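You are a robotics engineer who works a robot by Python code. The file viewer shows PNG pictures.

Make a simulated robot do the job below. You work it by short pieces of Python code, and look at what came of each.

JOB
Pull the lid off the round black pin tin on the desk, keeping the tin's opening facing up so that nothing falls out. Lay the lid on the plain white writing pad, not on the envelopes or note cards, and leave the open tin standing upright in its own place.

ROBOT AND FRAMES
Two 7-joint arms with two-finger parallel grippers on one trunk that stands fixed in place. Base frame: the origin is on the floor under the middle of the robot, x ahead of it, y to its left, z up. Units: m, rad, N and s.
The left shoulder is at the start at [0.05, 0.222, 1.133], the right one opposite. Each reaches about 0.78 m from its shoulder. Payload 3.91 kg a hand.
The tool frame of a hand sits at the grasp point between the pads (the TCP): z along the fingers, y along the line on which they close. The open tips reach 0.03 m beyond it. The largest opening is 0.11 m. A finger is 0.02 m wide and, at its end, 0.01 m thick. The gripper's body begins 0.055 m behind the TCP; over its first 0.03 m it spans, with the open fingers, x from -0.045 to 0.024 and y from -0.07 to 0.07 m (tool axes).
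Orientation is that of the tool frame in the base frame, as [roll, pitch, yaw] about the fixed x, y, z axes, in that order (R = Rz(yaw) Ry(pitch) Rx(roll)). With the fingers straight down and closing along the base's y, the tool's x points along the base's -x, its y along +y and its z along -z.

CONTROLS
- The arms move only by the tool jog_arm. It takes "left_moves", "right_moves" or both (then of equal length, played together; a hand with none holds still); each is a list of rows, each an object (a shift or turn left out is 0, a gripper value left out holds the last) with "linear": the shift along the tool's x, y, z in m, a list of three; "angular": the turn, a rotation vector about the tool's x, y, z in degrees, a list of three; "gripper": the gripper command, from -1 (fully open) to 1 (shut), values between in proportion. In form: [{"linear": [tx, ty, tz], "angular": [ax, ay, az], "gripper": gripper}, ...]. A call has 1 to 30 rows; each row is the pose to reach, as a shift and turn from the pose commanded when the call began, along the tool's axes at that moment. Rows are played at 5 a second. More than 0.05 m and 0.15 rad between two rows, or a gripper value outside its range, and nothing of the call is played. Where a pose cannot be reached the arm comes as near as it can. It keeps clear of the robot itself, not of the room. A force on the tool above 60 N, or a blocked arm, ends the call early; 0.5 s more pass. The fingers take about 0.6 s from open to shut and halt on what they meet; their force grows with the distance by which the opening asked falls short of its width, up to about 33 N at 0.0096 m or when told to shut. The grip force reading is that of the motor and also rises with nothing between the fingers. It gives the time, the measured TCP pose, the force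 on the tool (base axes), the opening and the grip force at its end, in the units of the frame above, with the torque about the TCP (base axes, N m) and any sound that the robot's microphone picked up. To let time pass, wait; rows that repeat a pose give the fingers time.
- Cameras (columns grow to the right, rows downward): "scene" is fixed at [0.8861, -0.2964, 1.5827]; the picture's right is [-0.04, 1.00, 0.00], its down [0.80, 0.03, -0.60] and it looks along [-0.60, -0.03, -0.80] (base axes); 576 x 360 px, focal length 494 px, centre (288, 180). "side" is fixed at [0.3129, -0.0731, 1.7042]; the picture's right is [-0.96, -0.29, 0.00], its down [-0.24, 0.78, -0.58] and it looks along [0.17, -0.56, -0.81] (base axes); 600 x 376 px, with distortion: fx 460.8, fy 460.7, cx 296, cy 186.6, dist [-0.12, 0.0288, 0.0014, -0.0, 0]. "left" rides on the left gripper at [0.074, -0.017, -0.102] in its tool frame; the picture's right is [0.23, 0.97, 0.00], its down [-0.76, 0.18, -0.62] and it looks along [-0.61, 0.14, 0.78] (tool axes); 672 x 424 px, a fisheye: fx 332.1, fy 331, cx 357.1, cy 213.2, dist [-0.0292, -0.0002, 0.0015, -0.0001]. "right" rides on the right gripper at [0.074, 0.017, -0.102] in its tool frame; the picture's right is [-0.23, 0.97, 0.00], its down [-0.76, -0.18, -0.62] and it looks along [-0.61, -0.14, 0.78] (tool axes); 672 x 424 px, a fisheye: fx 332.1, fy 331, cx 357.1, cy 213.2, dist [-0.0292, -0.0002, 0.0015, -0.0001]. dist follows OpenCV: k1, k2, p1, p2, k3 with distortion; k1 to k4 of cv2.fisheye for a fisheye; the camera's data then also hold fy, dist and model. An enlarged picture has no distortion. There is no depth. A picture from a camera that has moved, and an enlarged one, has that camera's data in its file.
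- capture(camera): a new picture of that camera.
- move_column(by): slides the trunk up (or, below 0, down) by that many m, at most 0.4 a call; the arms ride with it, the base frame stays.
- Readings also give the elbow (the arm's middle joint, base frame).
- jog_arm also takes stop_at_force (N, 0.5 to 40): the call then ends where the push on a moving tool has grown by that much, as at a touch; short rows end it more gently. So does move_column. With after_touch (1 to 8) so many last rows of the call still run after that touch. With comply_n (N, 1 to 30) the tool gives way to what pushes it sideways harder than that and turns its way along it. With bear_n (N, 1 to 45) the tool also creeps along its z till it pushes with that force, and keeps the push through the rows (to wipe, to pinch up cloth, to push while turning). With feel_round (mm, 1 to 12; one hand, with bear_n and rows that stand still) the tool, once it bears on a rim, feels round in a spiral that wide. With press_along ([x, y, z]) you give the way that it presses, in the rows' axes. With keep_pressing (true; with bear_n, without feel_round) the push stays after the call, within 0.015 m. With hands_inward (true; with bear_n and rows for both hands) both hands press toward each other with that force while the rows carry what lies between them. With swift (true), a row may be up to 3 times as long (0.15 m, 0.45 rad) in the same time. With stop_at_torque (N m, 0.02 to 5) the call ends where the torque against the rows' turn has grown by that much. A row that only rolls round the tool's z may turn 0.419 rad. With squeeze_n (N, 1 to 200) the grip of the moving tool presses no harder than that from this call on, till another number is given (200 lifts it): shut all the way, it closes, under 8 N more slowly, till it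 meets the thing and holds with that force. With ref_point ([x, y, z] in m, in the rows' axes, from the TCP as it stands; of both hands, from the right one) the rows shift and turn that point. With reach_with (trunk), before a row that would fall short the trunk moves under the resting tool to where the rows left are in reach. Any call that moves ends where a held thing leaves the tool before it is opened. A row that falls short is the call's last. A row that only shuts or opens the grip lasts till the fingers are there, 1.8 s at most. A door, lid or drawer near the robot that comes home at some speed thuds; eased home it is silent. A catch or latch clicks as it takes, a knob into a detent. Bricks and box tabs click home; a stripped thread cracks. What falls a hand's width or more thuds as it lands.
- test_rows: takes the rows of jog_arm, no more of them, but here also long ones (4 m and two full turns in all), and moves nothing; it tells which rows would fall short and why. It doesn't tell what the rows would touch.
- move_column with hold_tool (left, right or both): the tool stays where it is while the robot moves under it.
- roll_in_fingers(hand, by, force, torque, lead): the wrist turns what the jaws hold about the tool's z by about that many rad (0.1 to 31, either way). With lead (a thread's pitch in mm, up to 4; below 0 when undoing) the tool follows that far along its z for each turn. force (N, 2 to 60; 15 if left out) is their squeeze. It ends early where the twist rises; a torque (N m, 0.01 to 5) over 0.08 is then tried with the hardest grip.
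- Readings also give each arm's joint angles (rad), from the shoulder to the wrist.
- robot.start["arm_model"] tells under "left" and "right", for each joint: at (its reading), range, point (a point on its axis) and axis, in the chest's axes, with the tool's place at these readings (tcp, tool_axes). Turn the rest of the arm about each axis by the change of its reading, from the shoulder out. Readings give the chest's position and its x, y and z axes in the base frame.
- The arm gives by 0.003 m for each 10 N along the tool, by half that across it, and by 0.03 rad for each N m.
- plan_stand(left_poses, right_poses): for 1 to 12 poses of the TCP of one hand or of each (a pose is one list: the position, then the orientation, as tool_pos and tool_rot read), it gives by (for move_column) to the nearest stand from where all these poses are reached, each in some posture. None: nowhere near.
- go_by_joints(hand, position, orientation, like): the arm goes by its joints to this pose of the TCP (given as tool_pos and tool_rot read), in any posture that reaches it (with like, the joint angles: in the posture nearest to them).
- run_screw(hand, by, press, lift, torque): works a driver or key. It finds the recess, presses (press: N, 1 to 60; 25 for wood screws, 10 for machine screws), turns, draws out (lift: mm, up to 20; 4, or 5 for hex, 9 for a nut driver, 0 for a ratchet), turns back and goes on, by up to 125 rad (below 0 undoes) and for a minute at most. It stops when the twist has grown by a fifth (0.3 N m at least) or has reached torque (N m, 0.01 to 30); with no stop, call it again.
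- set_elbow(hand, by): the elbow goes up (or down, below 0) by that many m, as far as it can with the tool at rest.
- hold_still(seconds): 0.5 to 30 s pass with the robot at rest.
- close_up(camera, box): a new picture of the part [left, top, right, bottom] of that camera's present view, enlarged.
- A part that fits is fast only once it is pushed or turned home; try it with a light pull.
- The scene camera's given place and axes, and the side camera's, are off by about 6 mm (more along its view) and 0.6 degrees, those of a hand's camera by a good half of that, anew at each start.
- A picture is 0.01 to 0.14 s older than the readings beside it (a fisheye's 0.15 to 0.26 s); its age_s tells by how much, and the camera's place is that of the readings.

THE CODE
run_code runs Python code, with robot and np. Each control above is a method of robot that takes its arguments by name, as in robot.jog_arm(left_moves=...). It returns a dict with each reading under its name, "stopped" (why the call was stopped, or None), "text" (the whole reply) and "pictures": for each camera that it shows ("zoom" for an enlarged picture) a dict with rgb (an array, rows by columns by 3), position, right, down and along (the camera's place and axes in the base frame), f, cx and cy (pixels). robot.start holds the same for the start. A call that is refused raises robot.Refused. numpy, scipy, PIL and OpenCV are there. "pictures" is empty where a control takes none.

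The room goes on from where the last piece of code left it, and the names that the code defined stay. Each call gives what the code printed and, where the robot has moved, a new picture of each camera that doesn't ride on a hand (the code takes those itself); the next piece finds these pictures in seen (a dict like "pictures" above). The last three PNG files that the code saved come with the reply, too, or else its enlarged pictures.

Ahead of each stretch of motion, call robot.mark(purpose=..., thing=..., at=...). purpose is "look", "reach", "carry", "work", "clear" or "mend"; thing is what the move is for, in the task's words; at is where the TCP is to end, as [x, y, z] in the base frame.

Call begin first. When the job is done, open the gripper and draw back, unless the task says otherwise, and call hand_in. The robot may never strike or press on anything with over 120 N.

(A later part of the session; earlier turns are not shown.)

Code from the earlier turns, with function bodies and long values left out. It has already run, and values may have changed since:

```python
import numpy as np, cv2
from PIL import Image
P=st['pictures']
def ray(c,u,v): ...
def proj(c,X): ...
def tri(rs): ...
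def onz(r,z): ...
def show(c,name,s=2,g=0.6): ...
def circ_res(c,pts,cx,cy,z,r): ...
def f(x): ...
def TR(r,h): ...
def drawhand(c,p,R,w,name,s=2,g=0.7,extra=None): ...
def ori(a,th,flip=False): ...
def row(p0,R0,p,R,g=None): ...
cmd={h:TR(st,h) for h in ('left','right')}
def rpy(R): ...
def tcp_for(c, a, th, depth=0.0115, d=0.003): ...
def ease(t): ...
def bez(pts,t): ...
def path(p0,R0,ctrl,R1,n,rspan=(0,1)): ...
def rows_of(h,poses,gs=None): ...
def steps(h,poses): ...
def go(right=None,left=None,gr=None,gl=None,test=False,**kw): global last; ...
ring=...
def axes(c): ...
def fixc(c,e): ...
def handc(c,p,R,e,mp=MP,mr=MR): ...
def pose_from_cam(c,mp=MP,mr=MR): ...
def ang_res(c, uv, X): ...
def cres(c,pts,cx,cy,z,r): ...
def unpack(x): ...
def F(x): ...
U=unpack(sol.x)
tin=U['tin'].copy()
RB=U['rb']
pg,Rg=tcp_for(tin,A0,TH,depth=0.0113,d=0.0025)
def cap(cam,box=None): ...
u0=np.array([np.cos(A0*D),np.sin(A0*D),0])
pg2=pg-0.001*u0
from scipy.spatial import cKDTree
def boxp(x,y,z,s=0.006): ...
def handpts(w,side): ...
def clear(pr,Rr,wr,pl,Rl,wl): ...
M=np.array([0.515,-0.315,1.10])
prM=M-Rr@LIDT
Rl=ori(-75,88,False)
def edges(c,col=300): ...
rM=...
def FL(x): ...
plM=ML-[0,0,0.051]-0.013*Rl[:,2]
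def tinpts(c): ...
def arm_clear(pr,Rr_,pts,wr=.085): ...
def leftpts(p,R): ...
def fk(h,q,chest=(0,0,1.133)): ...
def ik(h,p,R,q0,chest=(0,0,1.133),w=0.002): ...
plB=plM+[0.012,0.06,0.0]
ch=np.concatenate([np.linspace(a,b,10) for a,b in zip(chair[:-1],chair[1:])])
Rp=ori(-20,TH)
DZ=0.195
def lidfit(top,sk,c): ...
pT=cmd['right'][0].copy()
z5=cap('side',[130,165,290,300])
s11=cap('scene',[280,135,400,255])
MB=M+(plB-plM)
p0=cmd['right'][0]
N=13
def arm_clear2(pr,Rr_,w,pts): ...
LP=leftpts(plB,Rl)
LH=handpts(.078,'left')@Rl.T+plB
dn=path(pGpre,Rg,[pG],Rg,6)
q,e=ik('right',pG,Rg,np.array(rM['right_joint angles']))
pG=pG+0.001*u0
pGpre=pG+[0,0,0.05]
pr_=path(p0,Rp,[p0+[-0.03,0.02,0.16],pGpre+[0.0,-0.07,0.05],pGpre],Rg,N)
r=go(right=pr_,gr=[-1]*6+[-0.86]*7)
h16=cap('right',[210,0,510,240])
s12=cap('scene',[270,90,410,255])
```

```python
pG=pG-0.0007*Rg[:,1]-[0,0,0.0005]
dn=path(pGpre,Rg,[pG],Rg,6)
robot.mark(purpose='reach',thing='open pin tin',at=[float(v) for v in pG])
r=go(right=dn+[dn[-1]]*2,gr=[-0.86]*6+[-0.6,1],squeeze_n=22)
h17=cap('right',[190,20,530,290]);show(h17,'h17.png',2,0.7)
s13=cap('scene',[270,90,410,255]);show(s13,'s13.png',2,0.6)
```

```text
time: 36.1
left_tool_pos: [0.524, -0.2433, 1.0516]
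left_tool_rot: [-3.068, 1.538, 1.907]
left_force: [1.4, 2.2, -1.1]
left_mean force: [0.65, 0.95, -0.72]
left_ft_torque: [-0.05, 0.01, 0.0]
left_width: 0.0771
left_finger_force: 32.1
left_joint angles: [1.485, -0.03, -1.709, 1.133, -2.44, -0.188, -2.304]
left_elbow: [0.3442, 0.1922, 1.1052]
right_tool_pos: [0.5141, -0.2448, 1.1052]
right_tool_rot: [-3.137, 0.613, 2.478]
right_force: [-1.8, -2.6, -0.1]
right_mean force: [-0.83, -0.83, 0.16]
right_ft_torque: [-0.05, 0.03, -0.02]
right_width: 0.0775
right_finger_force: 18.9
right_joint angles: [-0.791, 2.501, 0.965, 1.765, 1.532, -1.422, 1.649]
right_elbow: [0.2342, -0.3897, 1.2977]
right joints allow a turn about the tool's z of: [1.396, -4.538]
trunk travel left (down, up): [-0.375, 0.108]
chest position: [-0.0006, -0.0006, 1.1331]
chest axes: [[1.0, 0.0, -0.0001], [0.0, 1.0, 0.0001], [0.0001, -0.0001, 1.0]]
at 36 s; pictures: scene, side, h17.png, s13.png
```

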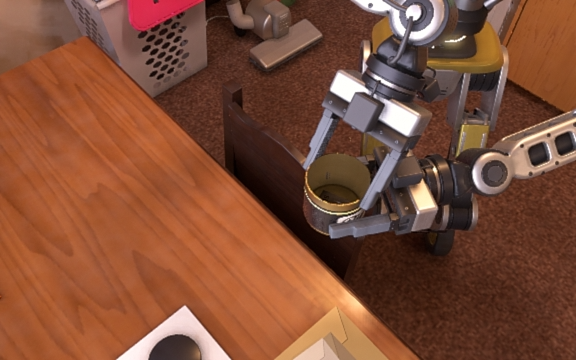

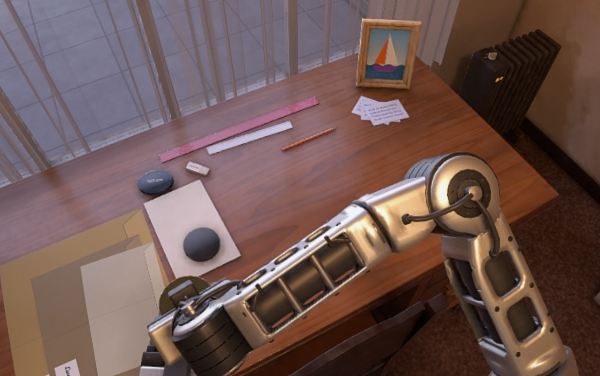

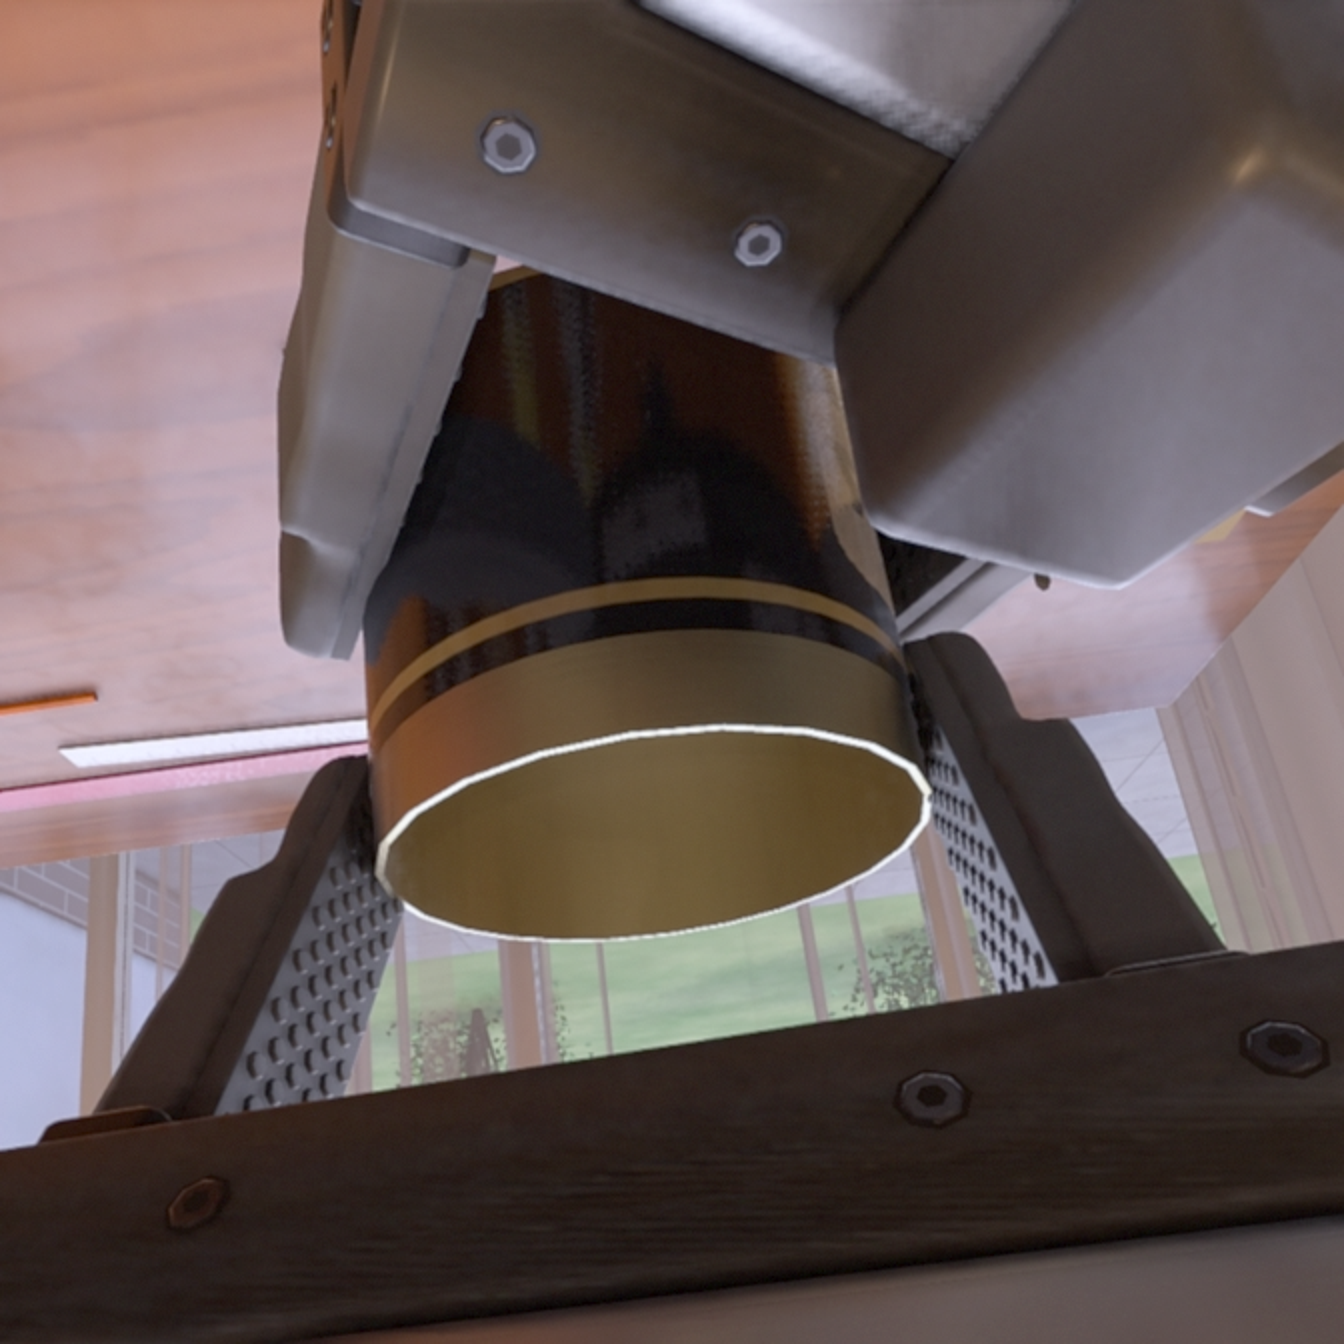

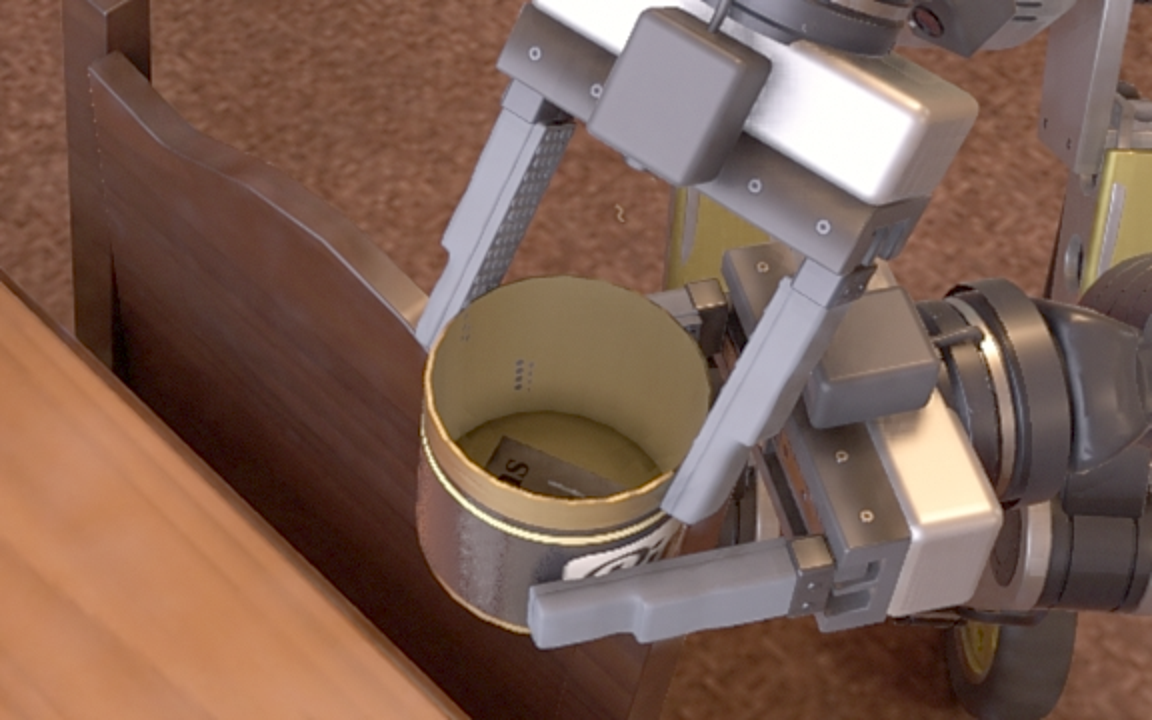

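```python
plC=plB-0.10*Rl[:,2]
back=[(plB,Rl)]*2+path(plB,Rl,[plC],Rl,6)
print([round(float(clear(pG,Rg,.078,*b,.11)),3) for b in back])
pHome=pg2-0.005*u0-[0,0,0.0120]
cy_=path(pG,Rg,[pG+[0.0,-0.16,0.0],pHome+[0,0,0.20],pHome+[0,0,0.009]],Rg,18)
t=go(left=back,test=True)
robot.mark(purpose='clear',thing='open pin tin (left hand lets go)',at=[float(v) for v in plC])
r=go(left=back,gl=[-0.7]+[-1]*7)
h18=cap('right',[190,20,530,290]);show(h18,'h18.png',2,0.7)
t=go(right=cy_,test=True)
print(min(cKDTree(ch).query(np.r_[handpts(.078,'right')@R.T+p,tinpts(p+MB-pG)])[0].min() for p,R in cy_))
```

```text
[0.018, 0.018, 0.02, 0.02, 0.02, 0.027, 0.04, 0.043]
steps [('left', array([0.024, 0.   ]))]
every row is in reach
time: 38.5
left_tool_pos: [0.4985, -0.1479, 1.0534]
left_tool_rot: [-3.018, 1.54, 1.953]
left_force: [0.8, 0.6, -0.1]
left_ft_torque: [0.01, -0.04, -0.02]
left_width: 0.11
left_finger_force: 0.1
left_joint angles: [1.447, 0.328, -1.639, 1.552, -2.459, -0.11, -2.372]
left_elbow: [0.3337, 0.2984, 1.0952]
right_tool_pos: [0.5144, -0.2436, 1.1046]
right_tool_rot: [-3.14, 0.612, 2.479]
right_force: [0.0, -0.1, -0.5]
right_ft_torque: [0.03, 0.04, 0.01]
right_width: 0.0775
right_finger_force: 19.0
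right_joint angles: [-0.792, 2.503, 0.965, 1.763, 1.532, -1.421, 1.649]
right_elbow: [0.2335, -0.3852, 1.3017]
left joints allow a turn about the tool's z of: [0.873, -5.934]
trunk travel left (down, up): [-0.375, 0.108]
chest position: [-0.0007, -0.0004, 1.1331]
chest axes: [[1.0, 0.0, 0.0], [0.0, 1.0, -0.0001], [0.0, 0.0001, 1.0]]
steps [('right', array([0.039, 0.   ]))]
every row is in reach
0.13362347204613226
at 39 s; pictures: scene, side, h18.png
```

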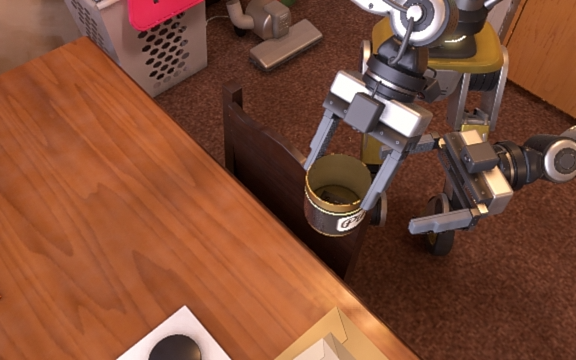

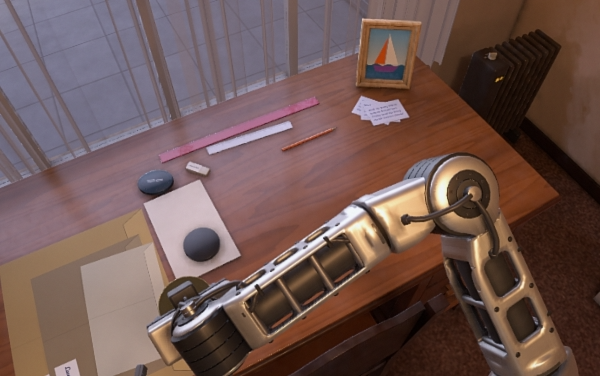

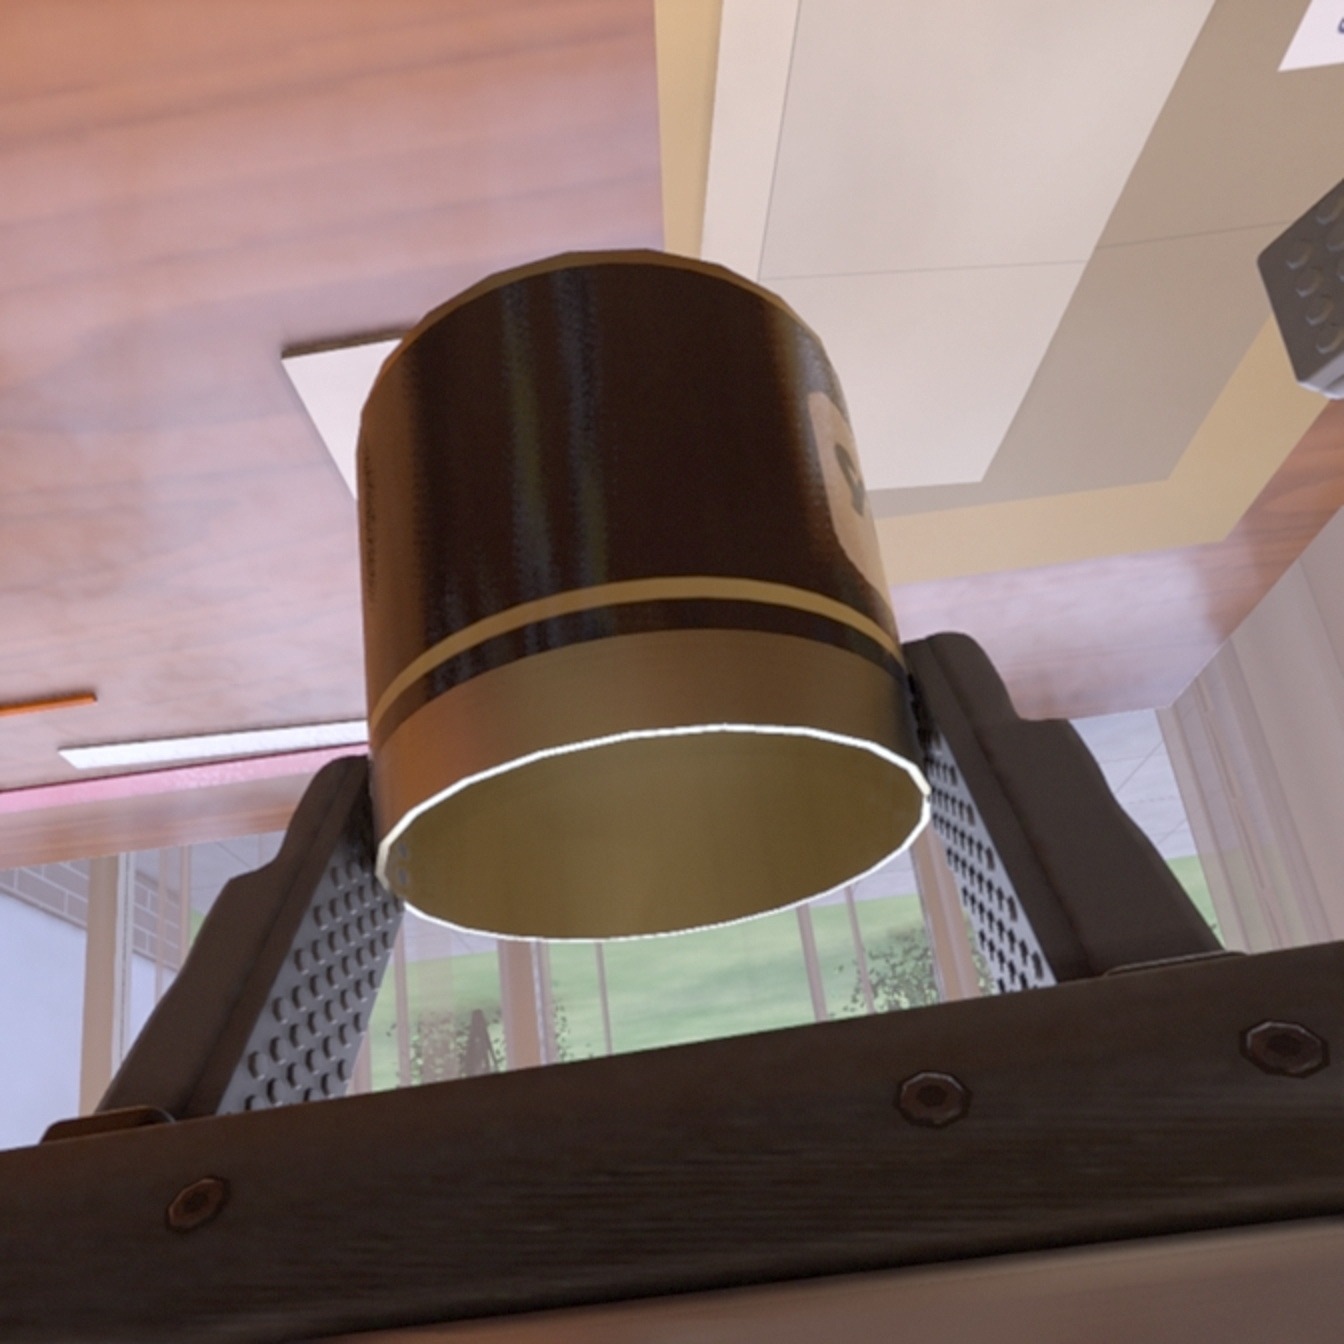

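```python
robot.mark(purpose='carry',thing='open pin tin, to its own place',at=[float(v) for v in pHome])
t=go(right=cy_+[(pHome-[0,0,0.005],Rg)],test=True)
if 'every row' in t['text']:
    r=go(right=cy_)
    if r['stopped'] is None:
        dn=[(pHome+[0,0,z],Rg) for z in (0.006,0.004,0.002,0.0005,-0.001,-0.0025,-0.004,-0.0055)]
        r=go(right=dn,stop_at_force=3)
    print(pHome)
    h19=cap('right',[190,20,530,290]);show(h19,'h19.png',1,0.7)
    s14=cap('scene',[95,190,195,280]);drawhand(fixc(s14,U['es']),*TR(r,'right'),0.08,'s14.png',s=2,extra=np.r_[ring(tin,RB,-0.002),ring(tin,RB,-0.07)])
```

```text
steps [('right', array([0.039, 0.   ]))]
every row is in reach
time: 42.4
left_tool_pos: [0.4988, -0.1483, 1.0533]
left_tool_rot: [-3.014, 1.538, 1.958]
left_force: [-0.6, 0.5, -0.3]
left_ft_torque: [-0.01, 0.01, 0.04]
left_width: 0.11
left_finger_force: 0.1
left_joint angles: [1.443, 0.326, -1.639, 1.548, -2.459, -0.112, -2.374]
left_elbow: [0.3346, 0.3036, 1.0958]
right_tool_pos: [0.4554, -0.5679, 0.8555]
right_tool_rot: [-3.14, 0.612, 2.479]
right_force: [-0.3, -0.6, -0.7]
right_ft_torque: [0.04, -0.02, 0.0]
right_width: 0.0775
right_finger_force: 19.1
right_joint angles: [-0.944, 1.815, 0.379, 1.58, 1.019, -0.665, 1.281]
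right_elbow: [0.1227, -0.5077, 1.1651]
right joints allow a turn about the tool's z of: [1.745, -6.283]
trunk travel left (down, up): [-0.375, 0.108]
chest position: [0.0004, -0.0002, 1.1333]
chest axes: [[1.0, 0.0, -0.0002], [0.0, 1.0, 0.0], [0.0002, 0.0, 1.0]]
time: 44.4
left_tool_pos: [0.4985, -0.1483, 1.0533]
left_tool_rot: [-3.018, 1.539, 1.958]
left_force: [0.1, 0.2, 0.2]
left_ft_torque: [-0.02, -0.02, -0.01]
left_width: 0.11
left_finger_force: 0.2
left_joint angles: [1.443, 0.326, -1.641, 1.548, -2.459, -0.113, -2.374]
left_elbow: [0.3346, 0.3036, 1.0958]
right_tool_pos: [0.4551, -0.5682, 0.8467]
right_tool_rot: [-3.14, 0.615, 2.477]
right_force: [-0.1, 0.1, 1.0]
right_ft_torque: [-0.02, -0.07, 0.04]
right_width: 0.0776
right_finger_force: 19.0
right_joint angles: [-0.944, 1.862, 0.309, 1.567, 1.007, -0.606, 1.351]
right_elbow: [0.135, -0.5036, 1.1735]
right joints allow a turn about the tool's z of: [1.745, -6.283]
trunk travel left (down, up): [-0.376, 0.107]
chest position: [0.0002, -0.0001, 1.1338]
chest axes: [[1.0, 0.0, 0.0001], [0.0, 1.0, -0.0001], [-0.0001, 0.0001, 1.0]]
stopped in row 7 (right hand): the force on the tool changed by as much as was asked; the commanded pose now lies on the row's line, as far along as the tool got
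[ 0.4532 -0.569   0.8473]
at 44 s; pictures: scene, side, h19.png, s14.png
```

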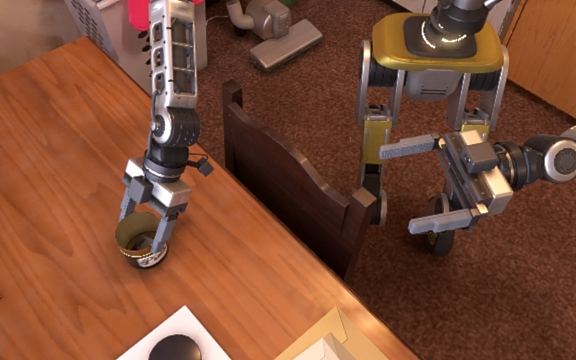

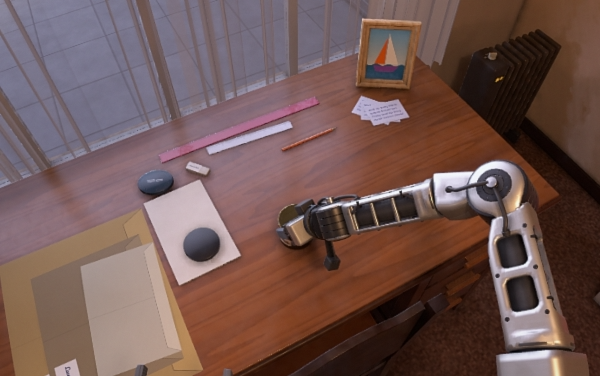

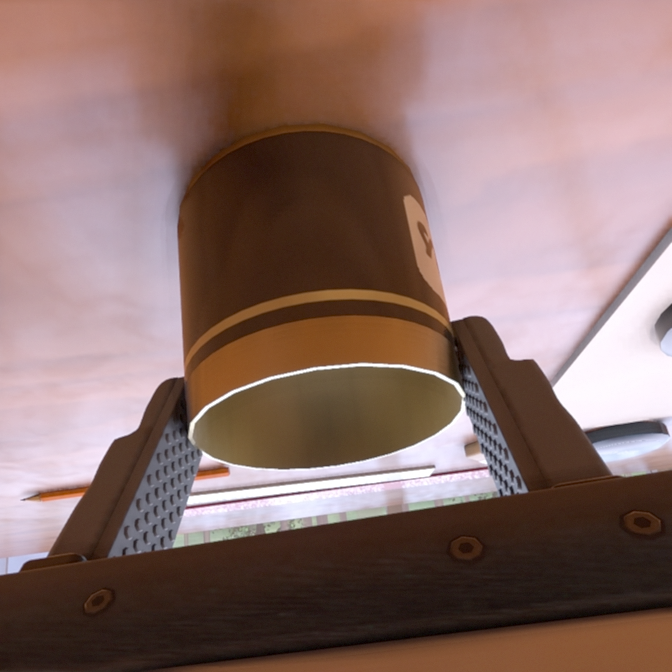

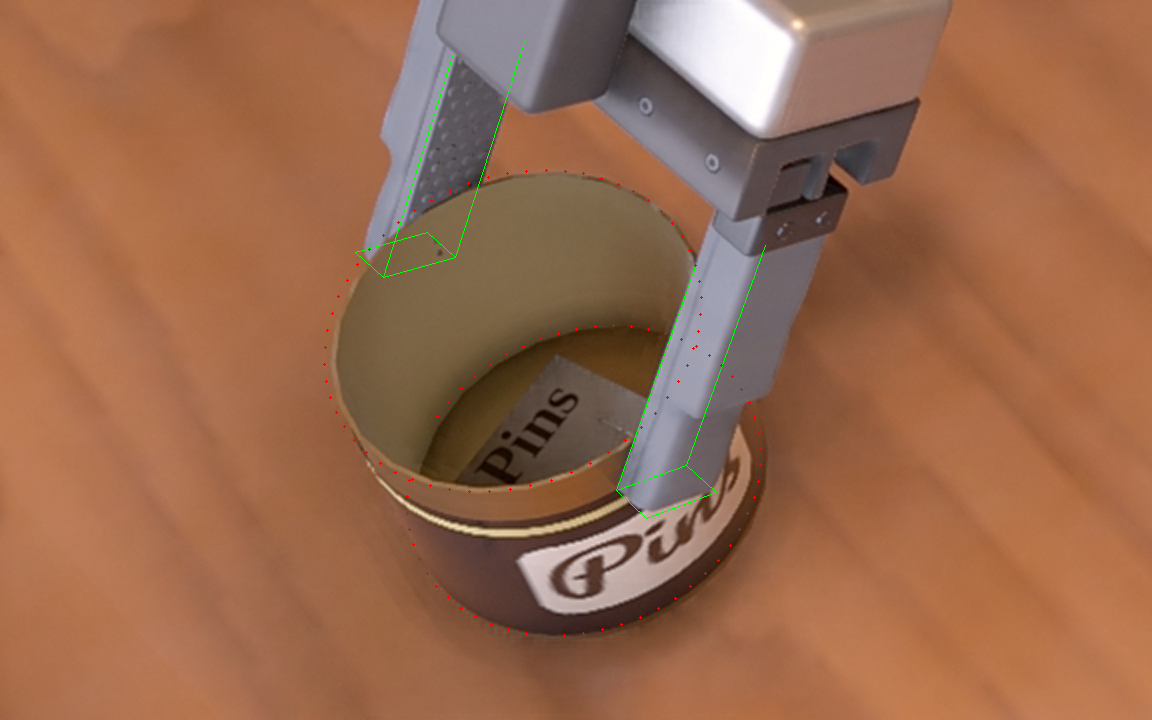

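```python
pE=cmd['right'][0].copy();cmd['right']=(pE,Rg)
end=pE-0.07*u0+[0,0,0.15]
outp=[(pE,Rg)]*2+path(pE,Rg,[pE-0.015*u0+[0,0,0.07],end],Rg,8)
t=go(right=outp,test=True)
robot.mark(purpose='clear',thing='open pin tin',at=[float(v) for v in end])
r=go(right=outp,gr=[-0.7]+[-1]*9)
s15=cap('scene',[95,190,195,280]);show(s15,'s15.png',2,0.7)
z6=cap('side',[130,165,330,295]);show(z6,'z6.png',2,0.8)
im=np.vstack([P['side']['rgb'],cap('side')['rgb']]);Image.fromarray(im).resize((1200,1504),Image.BICUBIC).save('ba.png')
```

```text
steps [('right', array([0.031, 0.   ]))]
every row is in reach
time: 46.9
left_tool_pos: [0.4976, -0.1483, 1.0547]
left_tool_rot: [-3.026, 1.539, 1.948]
left_force: [-0.2, -0.6, 0.0]
left_ft_torque: [-0.04, 0.0, 0.0]
left_width: 0.11
left_finger_force: 0.0
left_joint angles: [1.443, 0.326, -1.641, 1.548, -2.459, -0.113, -2.374]
left_elbow: [0.3346, 0.3036, 1.0958]
right_tool_pos: [0.3992, -0.5258, 0.9969]
right_tool_rot: [3.14, 0.613, 2.476]
right_force: [-0.6, 0.8, 0.5]
right_ft_torque: [0.0, 0.0, 0.01]
right_width: 0.1097
right_finger_force: 0.1
right_joint angles: [-0.368, 1.314, 0.613, 1.984, 0.955, -1.489, 0.88]
right_elbow: [0.0415, -0.514, 1.0685]
right joints allow a turn about the tool's z of: [2.793, -3.84]
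trunk travel left (down, up): [-0.376, 0.107]
chest position: [0.0003, -0.0002, 1.1338]
chest axes: [[1.0, 0.0, 0.0001], [0.0, 1.0, 0.0], [-0.0001, 0.0, 1.0]]
at 47 s; pictures: scene, side, s15.png, z6.png, ba.png
```

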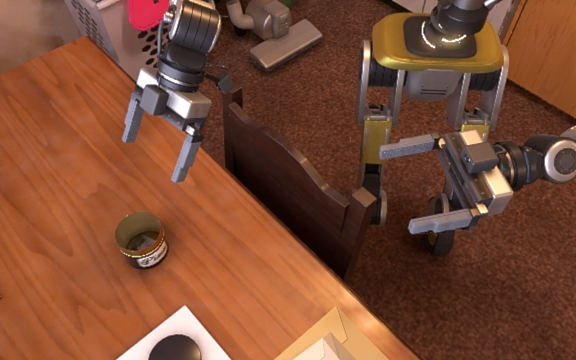

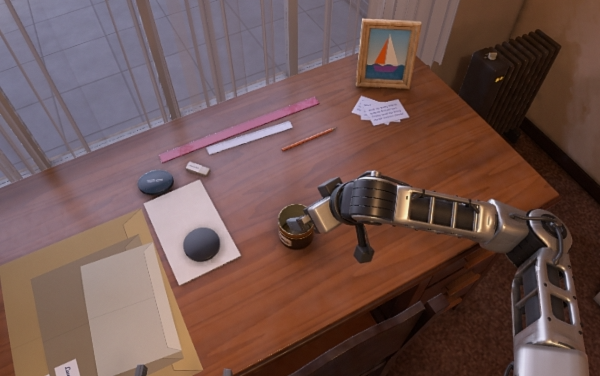

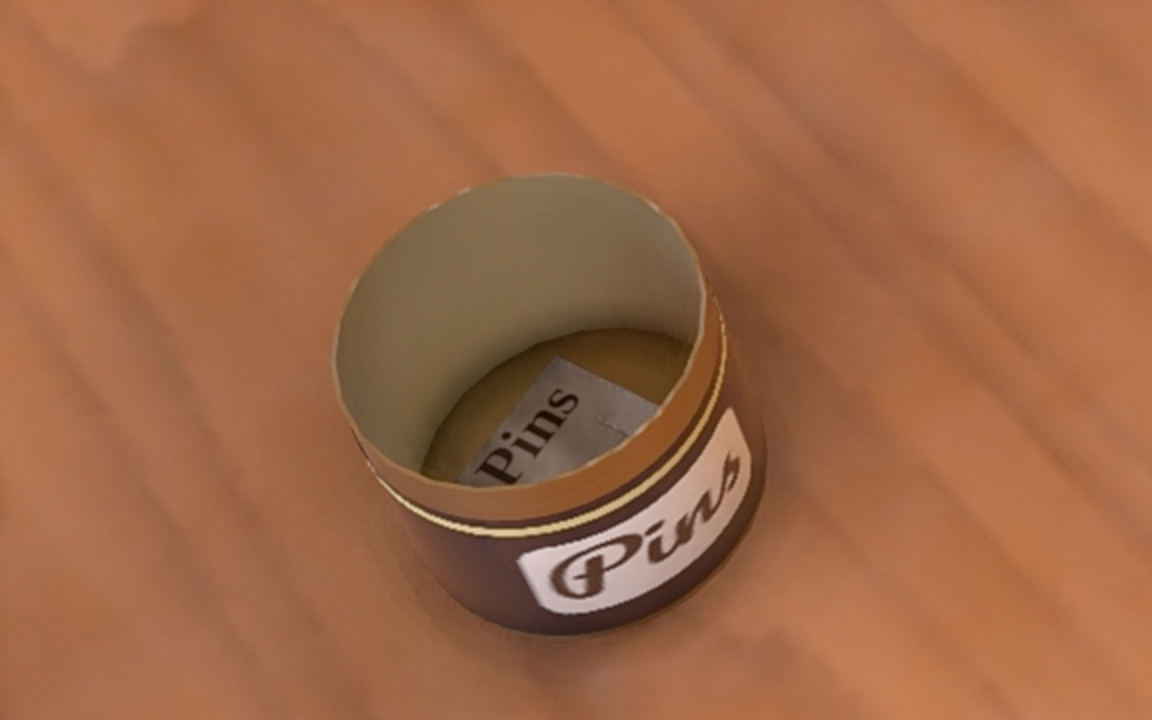

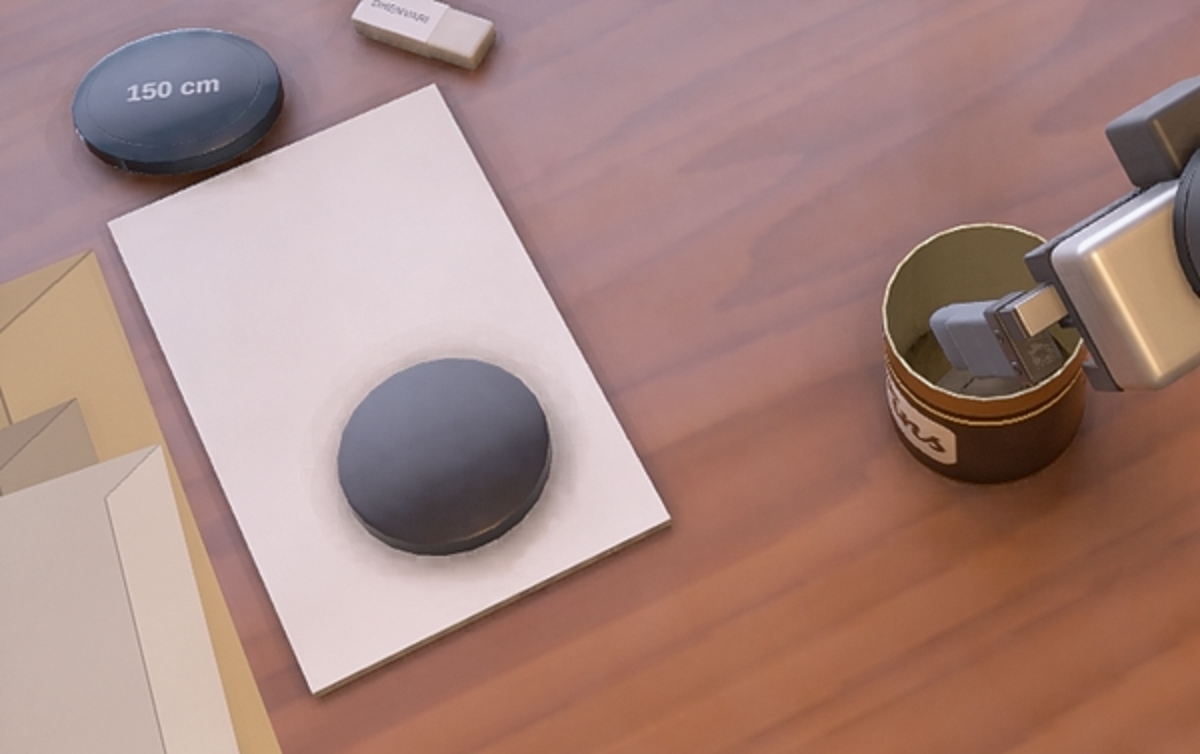

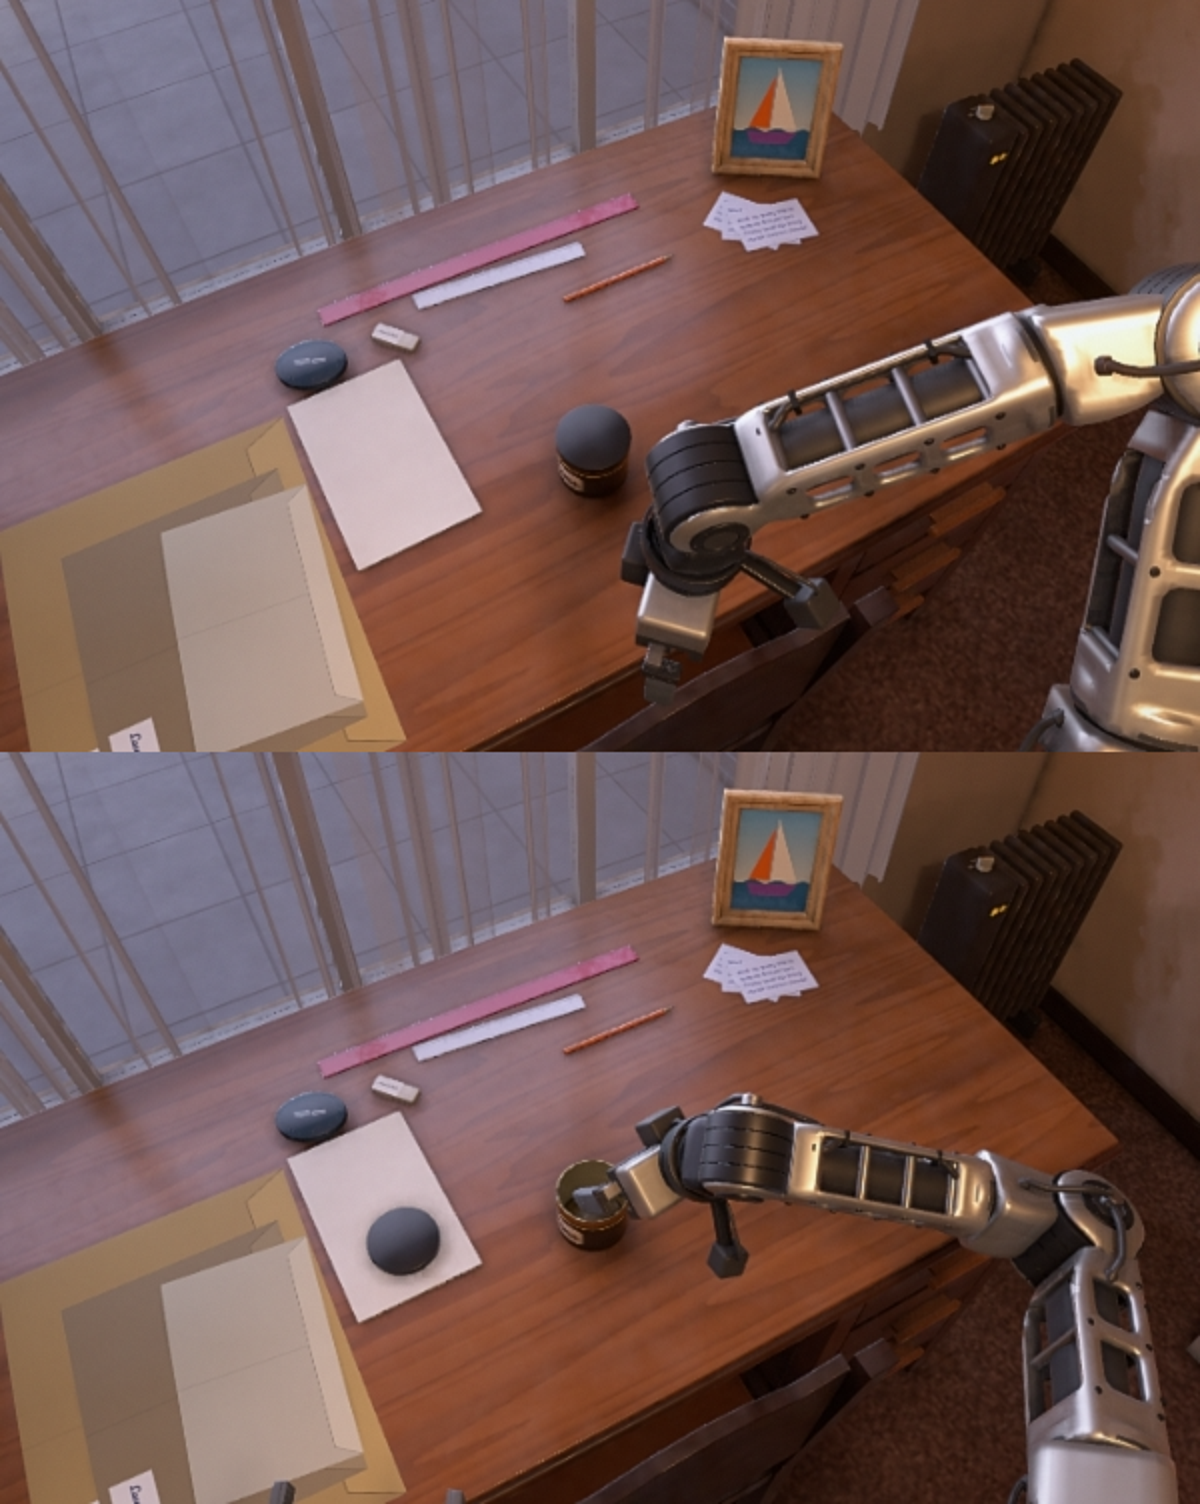

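Request:
hand_in()

```text
Handed in.
```

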